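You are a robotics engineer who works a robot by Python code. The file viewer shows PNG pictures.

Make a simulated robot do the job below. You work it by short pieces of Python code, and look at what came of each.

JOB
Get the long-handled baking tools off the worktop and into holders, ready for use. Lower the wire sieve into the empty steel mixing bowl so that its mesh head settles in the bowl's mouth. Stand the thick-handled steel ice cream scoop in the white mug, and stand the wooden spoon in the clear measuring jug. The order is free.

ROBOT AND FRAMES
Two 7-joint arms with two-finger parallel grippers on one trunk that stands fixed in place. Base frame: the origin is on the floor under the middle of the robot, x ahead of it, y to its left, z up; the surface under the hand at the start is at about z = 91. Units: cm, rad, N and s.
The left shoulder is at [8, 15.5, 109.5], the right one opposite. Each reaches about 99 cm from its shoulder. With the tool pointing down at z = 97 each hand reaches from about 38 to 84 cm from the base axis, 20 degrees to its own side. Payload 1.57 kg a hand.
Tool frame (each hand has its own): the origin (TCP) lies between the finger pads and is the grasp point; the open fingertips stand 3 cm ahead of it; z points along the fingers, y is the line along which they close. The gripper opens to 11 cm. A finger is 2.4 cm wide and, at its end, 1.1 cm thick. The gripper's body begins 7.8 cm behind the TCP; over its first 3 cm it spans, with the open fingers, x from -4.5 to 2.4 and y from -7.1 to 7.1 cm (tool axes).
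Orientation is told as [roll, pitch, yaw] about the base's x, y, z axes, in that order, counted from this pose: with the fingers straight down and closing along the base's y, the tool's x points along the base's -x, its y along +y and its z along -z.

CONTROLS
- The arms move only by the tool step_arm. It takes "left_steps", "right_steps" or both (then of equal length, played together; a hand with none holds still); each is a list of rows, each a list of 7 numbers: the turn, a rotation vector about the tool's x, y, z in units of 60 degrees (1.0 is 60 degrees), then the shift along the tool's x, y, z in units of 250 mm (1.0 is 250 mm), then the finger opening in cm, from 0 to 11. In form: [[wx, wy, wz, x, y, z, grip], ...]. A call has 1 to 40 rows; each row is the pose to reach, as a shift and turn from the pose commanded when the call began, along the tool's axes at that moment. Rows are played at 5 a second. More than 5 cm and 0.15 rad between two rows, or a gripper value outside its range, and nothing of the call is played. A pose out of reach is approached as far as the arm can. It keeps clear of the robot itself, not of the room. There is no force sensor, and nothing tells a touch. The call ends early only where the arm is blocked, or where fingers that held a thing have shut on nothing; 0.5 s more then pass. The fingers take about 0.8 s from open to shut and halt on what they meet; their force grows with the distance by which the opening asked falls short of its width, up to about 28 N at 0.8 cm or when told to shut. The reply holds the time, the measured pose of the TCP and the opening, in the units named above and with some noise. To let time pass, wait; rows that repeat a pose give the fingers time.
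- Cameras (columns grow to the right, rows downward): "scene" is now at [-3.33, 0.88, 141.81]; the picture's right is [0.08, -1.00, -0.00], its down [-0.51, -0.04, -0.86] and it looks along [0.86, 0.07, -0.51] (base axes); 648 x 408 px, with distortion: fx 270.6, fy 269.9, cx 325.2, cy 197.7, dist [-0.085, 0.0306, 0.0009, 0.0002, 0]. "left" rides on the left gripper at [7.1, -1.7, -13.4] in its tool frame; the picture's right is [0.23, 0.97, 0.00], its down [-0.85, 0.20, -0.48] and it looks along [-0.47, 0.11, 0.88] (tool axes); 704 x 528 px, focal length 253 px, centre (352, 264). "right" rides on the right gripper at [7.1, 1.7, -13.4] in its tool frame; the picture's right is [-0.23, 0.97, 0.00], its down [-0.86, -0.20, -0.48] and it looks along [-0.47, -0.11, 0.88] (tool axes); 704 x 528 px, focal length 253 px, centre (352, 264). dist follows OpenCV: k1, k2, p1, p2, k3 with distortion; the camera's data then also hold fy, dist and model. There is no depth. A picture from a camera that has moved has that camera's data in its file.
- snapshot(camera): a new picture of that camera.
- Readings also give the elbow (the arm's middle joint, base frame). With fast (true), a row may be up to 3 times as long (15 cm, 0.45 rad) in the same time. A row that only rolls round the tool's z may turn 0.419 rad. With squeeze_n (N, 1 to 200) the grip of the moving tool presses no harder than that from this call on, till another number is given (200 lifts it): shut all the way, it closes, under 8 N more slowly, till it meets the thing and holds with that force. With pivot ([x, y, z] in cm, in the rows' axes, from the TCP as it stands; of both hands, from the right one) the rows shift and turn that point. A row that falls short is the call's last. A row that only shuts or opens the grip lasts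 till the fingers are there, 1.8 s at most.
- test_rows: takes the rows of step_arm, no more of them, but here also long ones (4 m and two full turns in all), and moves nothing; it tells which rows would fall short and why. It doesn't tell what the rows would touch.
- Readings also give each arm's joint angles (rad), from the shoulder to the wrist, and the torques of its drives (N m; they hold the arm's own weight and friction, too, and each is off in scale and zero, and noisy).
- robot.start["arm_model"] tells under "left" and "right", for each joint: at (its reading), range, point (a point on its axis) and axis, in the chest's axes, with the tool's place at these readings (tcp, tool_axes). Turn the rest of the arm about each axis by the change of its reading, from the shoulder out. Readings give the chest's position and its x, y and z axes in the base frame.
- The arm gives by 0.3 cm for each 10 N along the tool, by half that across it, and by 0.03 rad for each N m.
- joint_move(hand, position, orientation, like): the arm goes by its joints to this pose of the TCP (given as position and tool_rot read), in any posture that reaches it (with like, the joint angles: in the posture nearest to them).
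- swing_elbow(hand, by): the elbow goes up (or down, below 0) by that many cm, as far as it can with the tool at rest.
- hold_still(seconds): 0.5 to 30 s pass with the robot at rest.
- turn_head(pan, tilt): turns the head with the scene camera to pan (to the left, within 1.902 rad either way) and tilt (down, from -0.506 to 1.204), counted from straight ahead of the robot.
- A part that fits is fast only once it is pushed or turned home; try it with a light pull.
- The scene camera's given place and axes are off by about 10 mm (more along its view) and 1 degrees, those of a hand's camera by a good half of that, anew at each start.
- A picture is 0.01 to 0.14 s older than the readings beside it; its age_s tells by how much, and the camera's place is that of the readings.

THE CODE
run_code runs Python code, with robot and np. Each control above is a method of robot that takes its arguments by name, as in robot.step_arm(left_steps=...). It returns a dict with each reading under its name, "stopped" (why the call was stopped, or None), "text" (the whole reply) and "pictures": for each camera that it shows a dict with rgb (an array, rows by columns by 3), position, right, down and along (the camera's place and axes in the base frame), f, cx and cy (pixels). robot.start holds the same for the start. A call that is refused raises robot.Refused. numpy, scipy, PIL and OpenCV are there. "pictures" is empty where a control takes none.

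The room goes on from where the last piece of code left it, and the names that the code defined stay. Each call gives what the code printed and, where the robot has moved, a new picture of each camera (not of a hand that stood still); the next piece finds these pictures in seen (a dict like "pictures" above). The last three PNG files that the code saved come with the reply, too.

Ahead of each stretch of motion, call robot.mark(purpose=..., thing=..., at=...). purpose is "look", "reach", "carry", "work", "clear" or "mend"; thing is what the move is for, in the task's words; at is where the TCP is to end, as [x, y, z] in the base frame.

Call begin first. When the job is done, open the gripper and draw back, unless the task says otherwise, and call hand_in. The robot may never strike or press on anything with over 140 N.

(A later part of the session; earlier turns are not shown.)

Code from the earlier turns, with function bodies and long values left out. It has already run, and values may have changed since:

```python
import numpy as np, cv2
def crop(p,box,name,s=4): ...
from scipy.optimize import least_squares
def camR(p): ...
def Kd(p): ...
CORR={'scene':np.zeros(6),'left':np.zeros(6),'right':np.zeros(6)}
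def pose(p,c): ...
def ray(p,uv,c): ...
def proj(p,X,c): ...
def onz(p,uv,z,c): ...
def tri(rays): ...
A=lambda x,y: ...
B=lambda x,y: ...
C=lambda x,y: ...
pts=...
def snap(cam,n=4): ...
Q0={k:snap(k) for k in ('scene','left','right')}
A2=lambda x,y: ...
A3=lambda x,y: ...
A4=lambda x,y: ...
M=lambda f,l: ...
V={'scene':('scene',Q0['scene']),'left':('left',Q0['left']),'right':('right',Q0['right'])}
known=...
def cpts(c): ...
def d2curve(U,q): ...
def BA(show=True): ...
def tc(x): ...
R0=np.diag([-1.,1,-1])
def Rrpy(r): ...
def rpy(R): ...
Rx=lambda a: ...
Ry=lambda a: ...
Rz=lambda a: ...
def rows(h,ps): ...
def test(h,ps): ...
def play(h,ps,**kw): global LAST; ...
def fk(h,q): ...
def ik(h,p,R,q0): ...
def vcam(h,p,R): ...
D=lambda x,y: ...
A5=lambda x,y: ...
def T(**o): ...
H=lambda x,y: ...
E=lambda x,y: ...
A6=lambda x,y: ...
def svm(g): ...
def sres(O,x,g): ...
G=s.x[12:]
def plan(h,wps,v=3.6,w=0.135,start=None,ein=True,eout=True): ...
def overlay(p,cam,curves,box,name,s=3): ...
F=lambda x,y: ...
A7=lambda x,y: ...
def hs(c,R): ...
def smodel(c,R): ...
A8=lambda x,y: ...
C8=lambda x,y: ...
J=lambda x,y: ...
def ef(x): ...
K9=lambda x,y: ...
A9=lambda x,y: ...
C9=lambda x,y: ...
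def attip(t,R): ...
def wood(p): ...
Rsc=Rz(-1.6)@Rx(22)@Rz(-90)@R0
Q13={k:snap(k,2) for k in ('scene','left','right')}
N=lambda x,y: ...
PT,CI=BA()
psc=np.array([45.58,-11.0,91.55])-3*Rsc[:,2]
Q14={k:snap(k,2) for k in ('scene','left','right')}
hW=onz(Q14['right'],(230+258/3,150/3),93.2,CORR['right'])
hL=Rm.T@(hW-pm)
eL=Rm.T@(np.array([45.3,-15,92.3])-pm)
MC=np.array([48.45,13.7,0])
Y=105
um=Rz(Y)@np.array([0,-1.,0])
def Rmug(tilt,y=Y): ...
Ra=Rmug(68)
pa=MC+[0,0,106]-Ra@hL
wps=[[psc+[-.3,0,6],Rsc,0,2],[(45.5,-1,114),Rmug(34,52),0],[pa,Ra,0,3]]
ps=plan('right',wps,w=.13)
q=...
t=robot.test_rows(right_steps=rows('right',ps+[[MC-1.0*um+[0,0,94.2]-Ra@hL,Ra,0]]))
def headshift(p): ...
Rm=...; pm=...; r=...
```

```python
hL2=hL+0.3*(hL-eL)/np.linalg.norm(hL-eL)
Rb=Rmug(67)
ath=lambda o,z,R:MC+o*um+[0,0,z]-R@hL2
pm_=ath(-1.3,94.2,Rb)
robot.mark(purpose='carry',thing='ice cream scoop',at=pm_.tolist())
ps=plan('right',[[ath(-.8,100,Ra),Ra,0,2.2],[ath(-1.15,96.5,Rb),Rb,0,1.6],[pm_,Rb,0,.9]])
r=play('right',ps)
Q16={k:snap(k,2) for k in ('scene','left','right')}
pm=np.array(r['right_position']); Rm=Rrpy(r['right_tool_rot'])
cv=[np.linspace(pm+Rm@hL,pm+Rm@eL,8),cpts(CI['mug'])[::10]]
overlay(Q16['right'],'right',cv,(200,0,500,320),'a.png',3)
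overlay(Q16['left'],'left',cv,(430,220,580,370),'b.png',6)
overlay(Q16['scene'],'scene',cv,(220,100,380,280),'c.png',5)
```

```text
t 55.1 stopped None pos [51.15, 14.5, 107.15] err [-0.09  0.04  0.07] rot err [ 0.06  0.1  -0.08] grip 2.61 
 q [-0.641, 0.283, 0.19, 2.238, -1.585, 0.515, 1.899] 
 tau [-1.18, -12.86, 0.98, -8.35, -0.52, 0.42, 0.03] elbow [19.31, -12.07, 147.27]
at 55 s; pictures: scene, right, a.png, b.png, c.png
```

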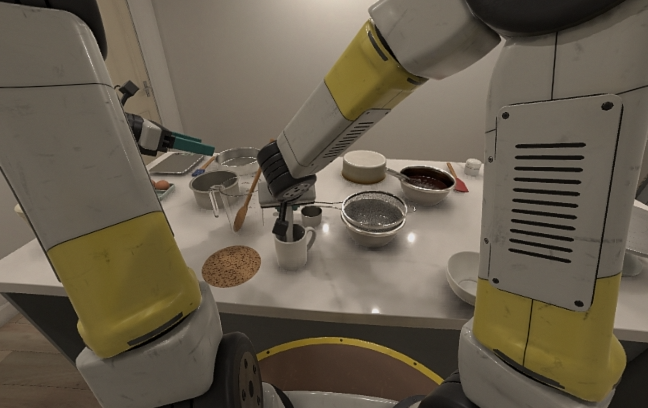

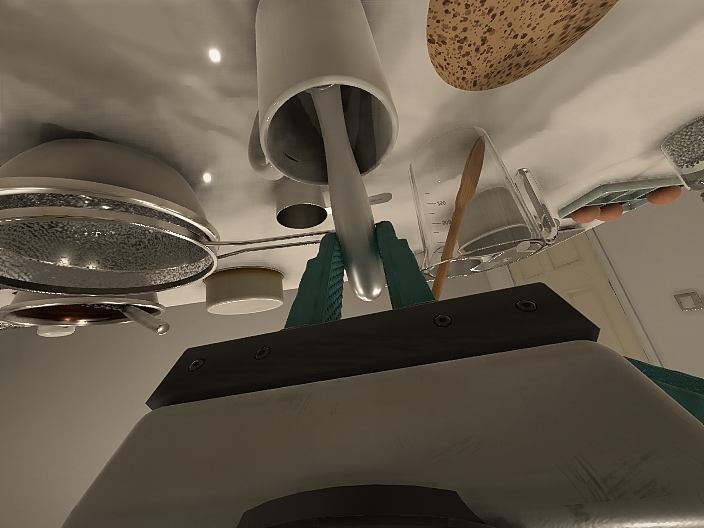

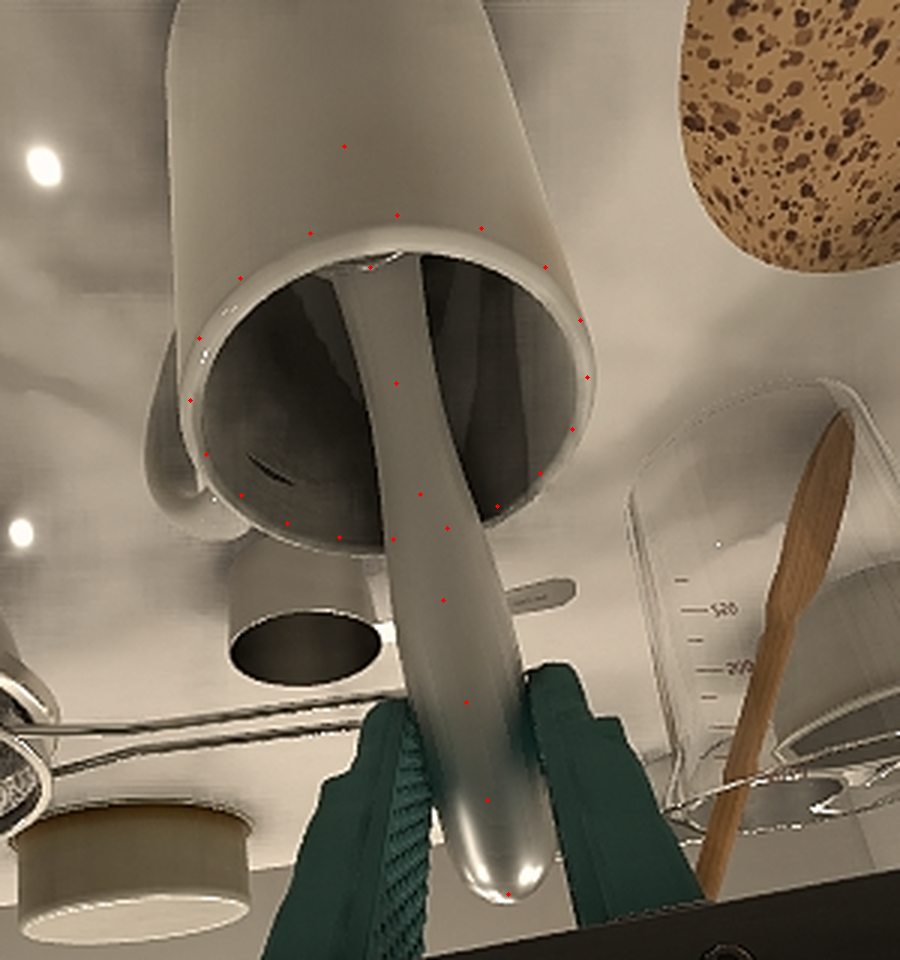

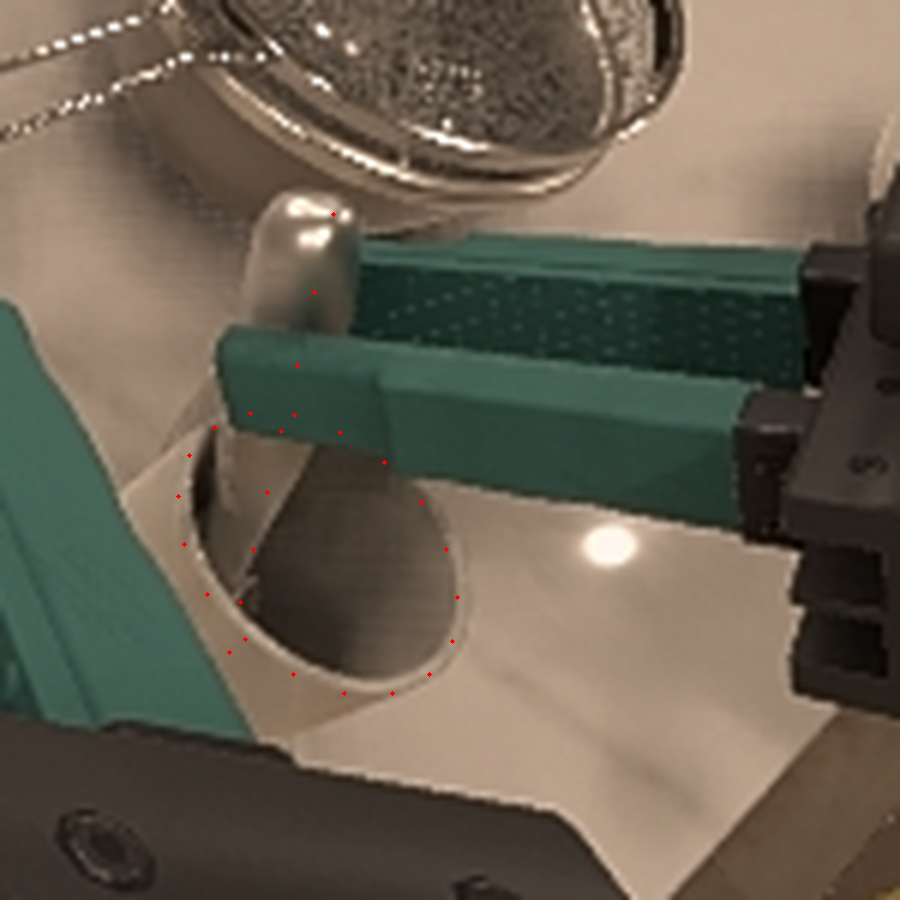

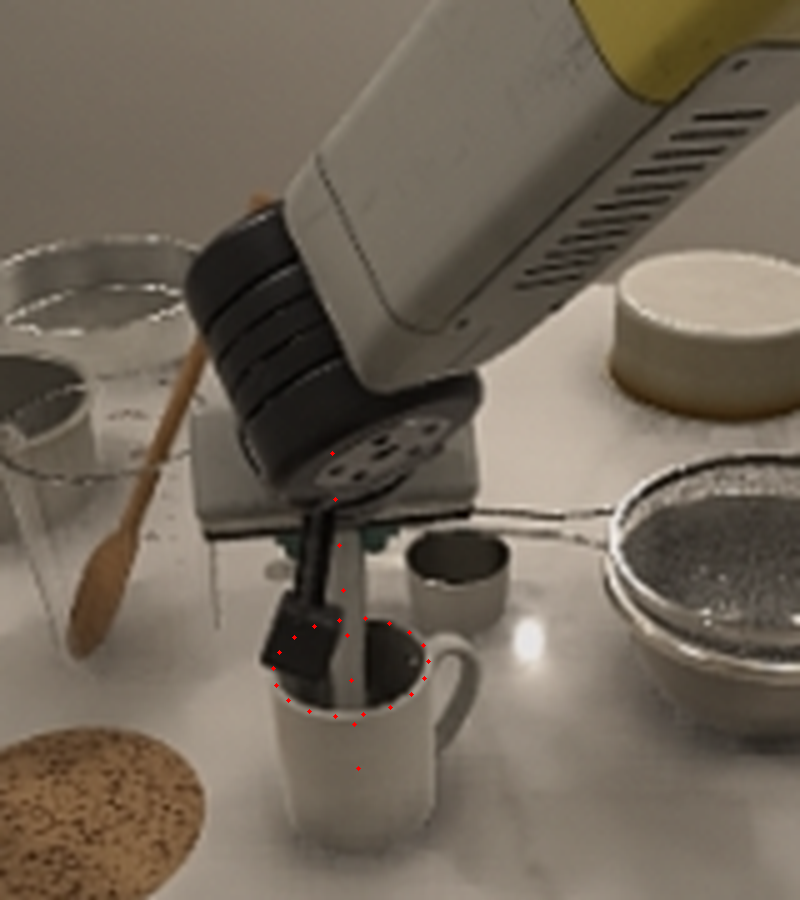

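```python
pc=np.array([45,4,121.]); Rc=Rmug(55,100)
p1=[[pm_,Rb,6.0]]
p1+=plan('right',[[pm_-5*Rb[:,2]+[0,0,.5],Rb,6.5,2.4],[pc,Rc,7]],start=p1[0])
t=robot.test_rows(right_steps=rows('right',p1)); print(t['text'])
if 'every row' in t['text']:
    robot.mark(purpose='clear',thing='ice cream scoop',at=pc.tolist())
    r=play('right',p1)
Q17={k:snap(k,3) for k in ('scene','left','right')}
crop(Q17['scene'],(180,130,480,330),'a.png',5)
crop(Q17['left'],(290,120,600,360),'b.png',4)
```

```text
every row is in reach
t 58.3 stopped None pos [44.9, 3.79, 121.08] err [-0.1  -0.21  0.08] rot err [-0.21 -0.21  0.04] grip 6.82 
 q [-0.571, -0.133, 0.162, 2.117, -0.539, 0.817, 0.819] 
 tau [-0.23, -4.3, 1.22, -9.78, -0.57, -0.29, 0.12] elbow [6.34, -22.06, 148.41]
at 58 s; pictures: scene, right, a.png, b.png
```

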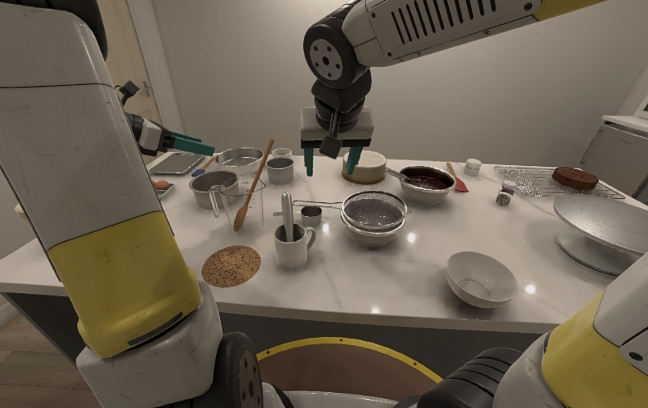

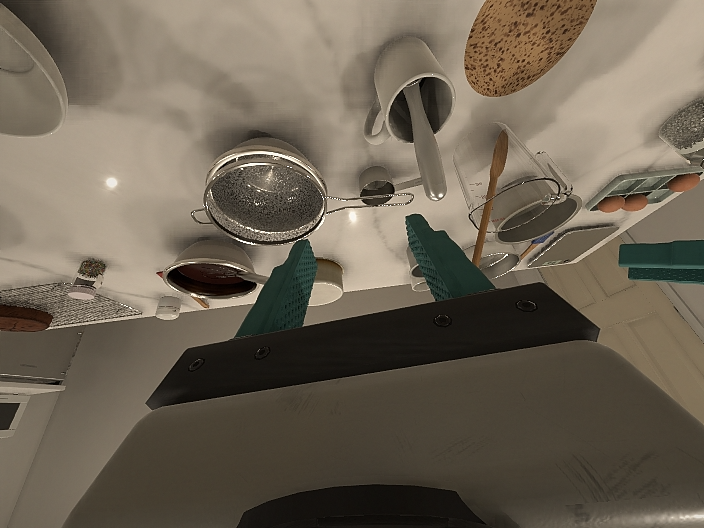

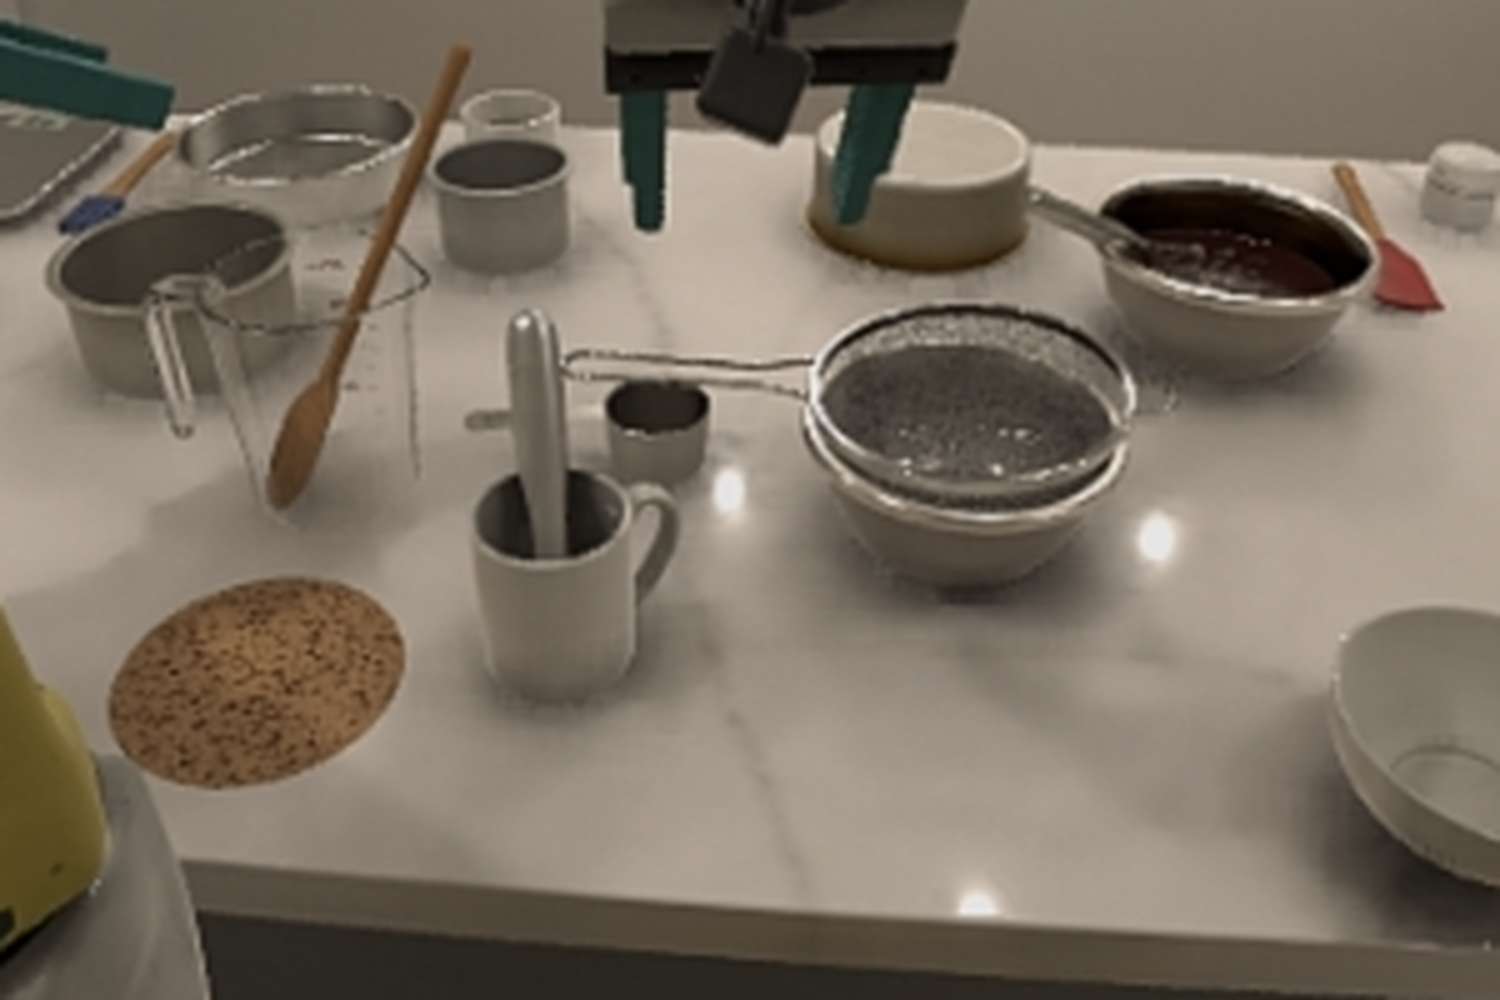

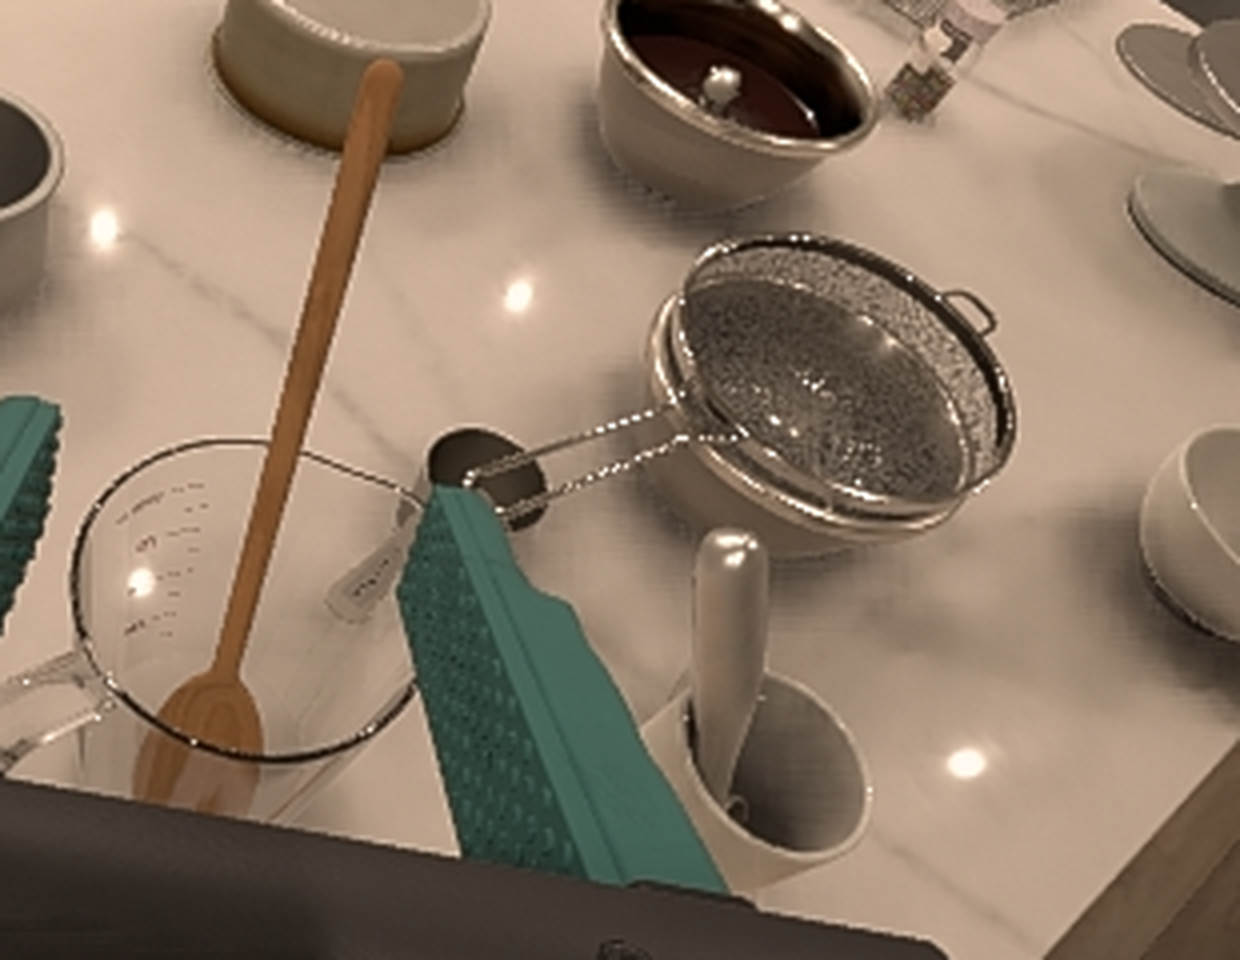

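```python
for k in Q17: V[k+'17']=(k,Q17[k])
L17=lambda x,y:(290+x/4,120+y/4)
O=[('scene17','rim',M(A,[(811,390),(850,330),(960,306),(1070,328),(1133,395),(1095,458),(980,484),(860,455)])),('left17','rim',M(L17,[(680,300),(720,250),(800,238),(930,285),(1012,410),(970,490),(880,500),(760,445)])),('scene17','tip',A(563,365)),('right17','tip',(413.5,198)),('right17','hook',(191.5,218)),('left17','hook',L17(985,305))]
s=least_squares(lambda x:np.array(sres(O,x,G)),np.r_[61.7,-7.4,100.5,0,0,-.1],loss='soft_l1'); print('sieve',s.x[:3],np.degrees(s.x[3:]),'bowl',CI['bowl'])
a=T(scene17=A(462,46),left17=L17(386,62))[0]; b=T(scene17=A(279,508),right17=(503.5,129))[0]; print('spoon',a,b,np.degrees(np.arccos((a-b)[2]/np.linalg.norm(a-b))))
print('scoop top',T(scene17=A(532,312),left17=L17(730,540),right17=(437.5,199)))
print('cup tip',onz(Q17['scene'],A(465,421),94.86,CORR['scene']),onz(Q0['scene'],A(467,419),94.86,CORR['scene']))
print('change since 44 s',np.abs(Q17['left']['rgb'].astype(float)-Q13['left']['rgb'])[130:320,330:400].mean())
```

```text
sieve [ 61.29  -7.56 100.95] [-3.92 -1.07 -5.4 ] bowl [61.5  -7.53 98.07  8.84]
spoon [ 70.73  22.32 116.28] [58.49 32.8  90.99] 32.4895235617481
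scoop top (array([ 55.24,  15.49, 107.67]), [0.09, 0.01, 0.09])
cup tip [63.46 22.32 94.86] [63.7  22.21 94.86]
change since 44 s 9.386365914786968
at 58 s; pictures: none, as the robot has not moved
```

Request:
hand_in()

```text
Handed in.
```

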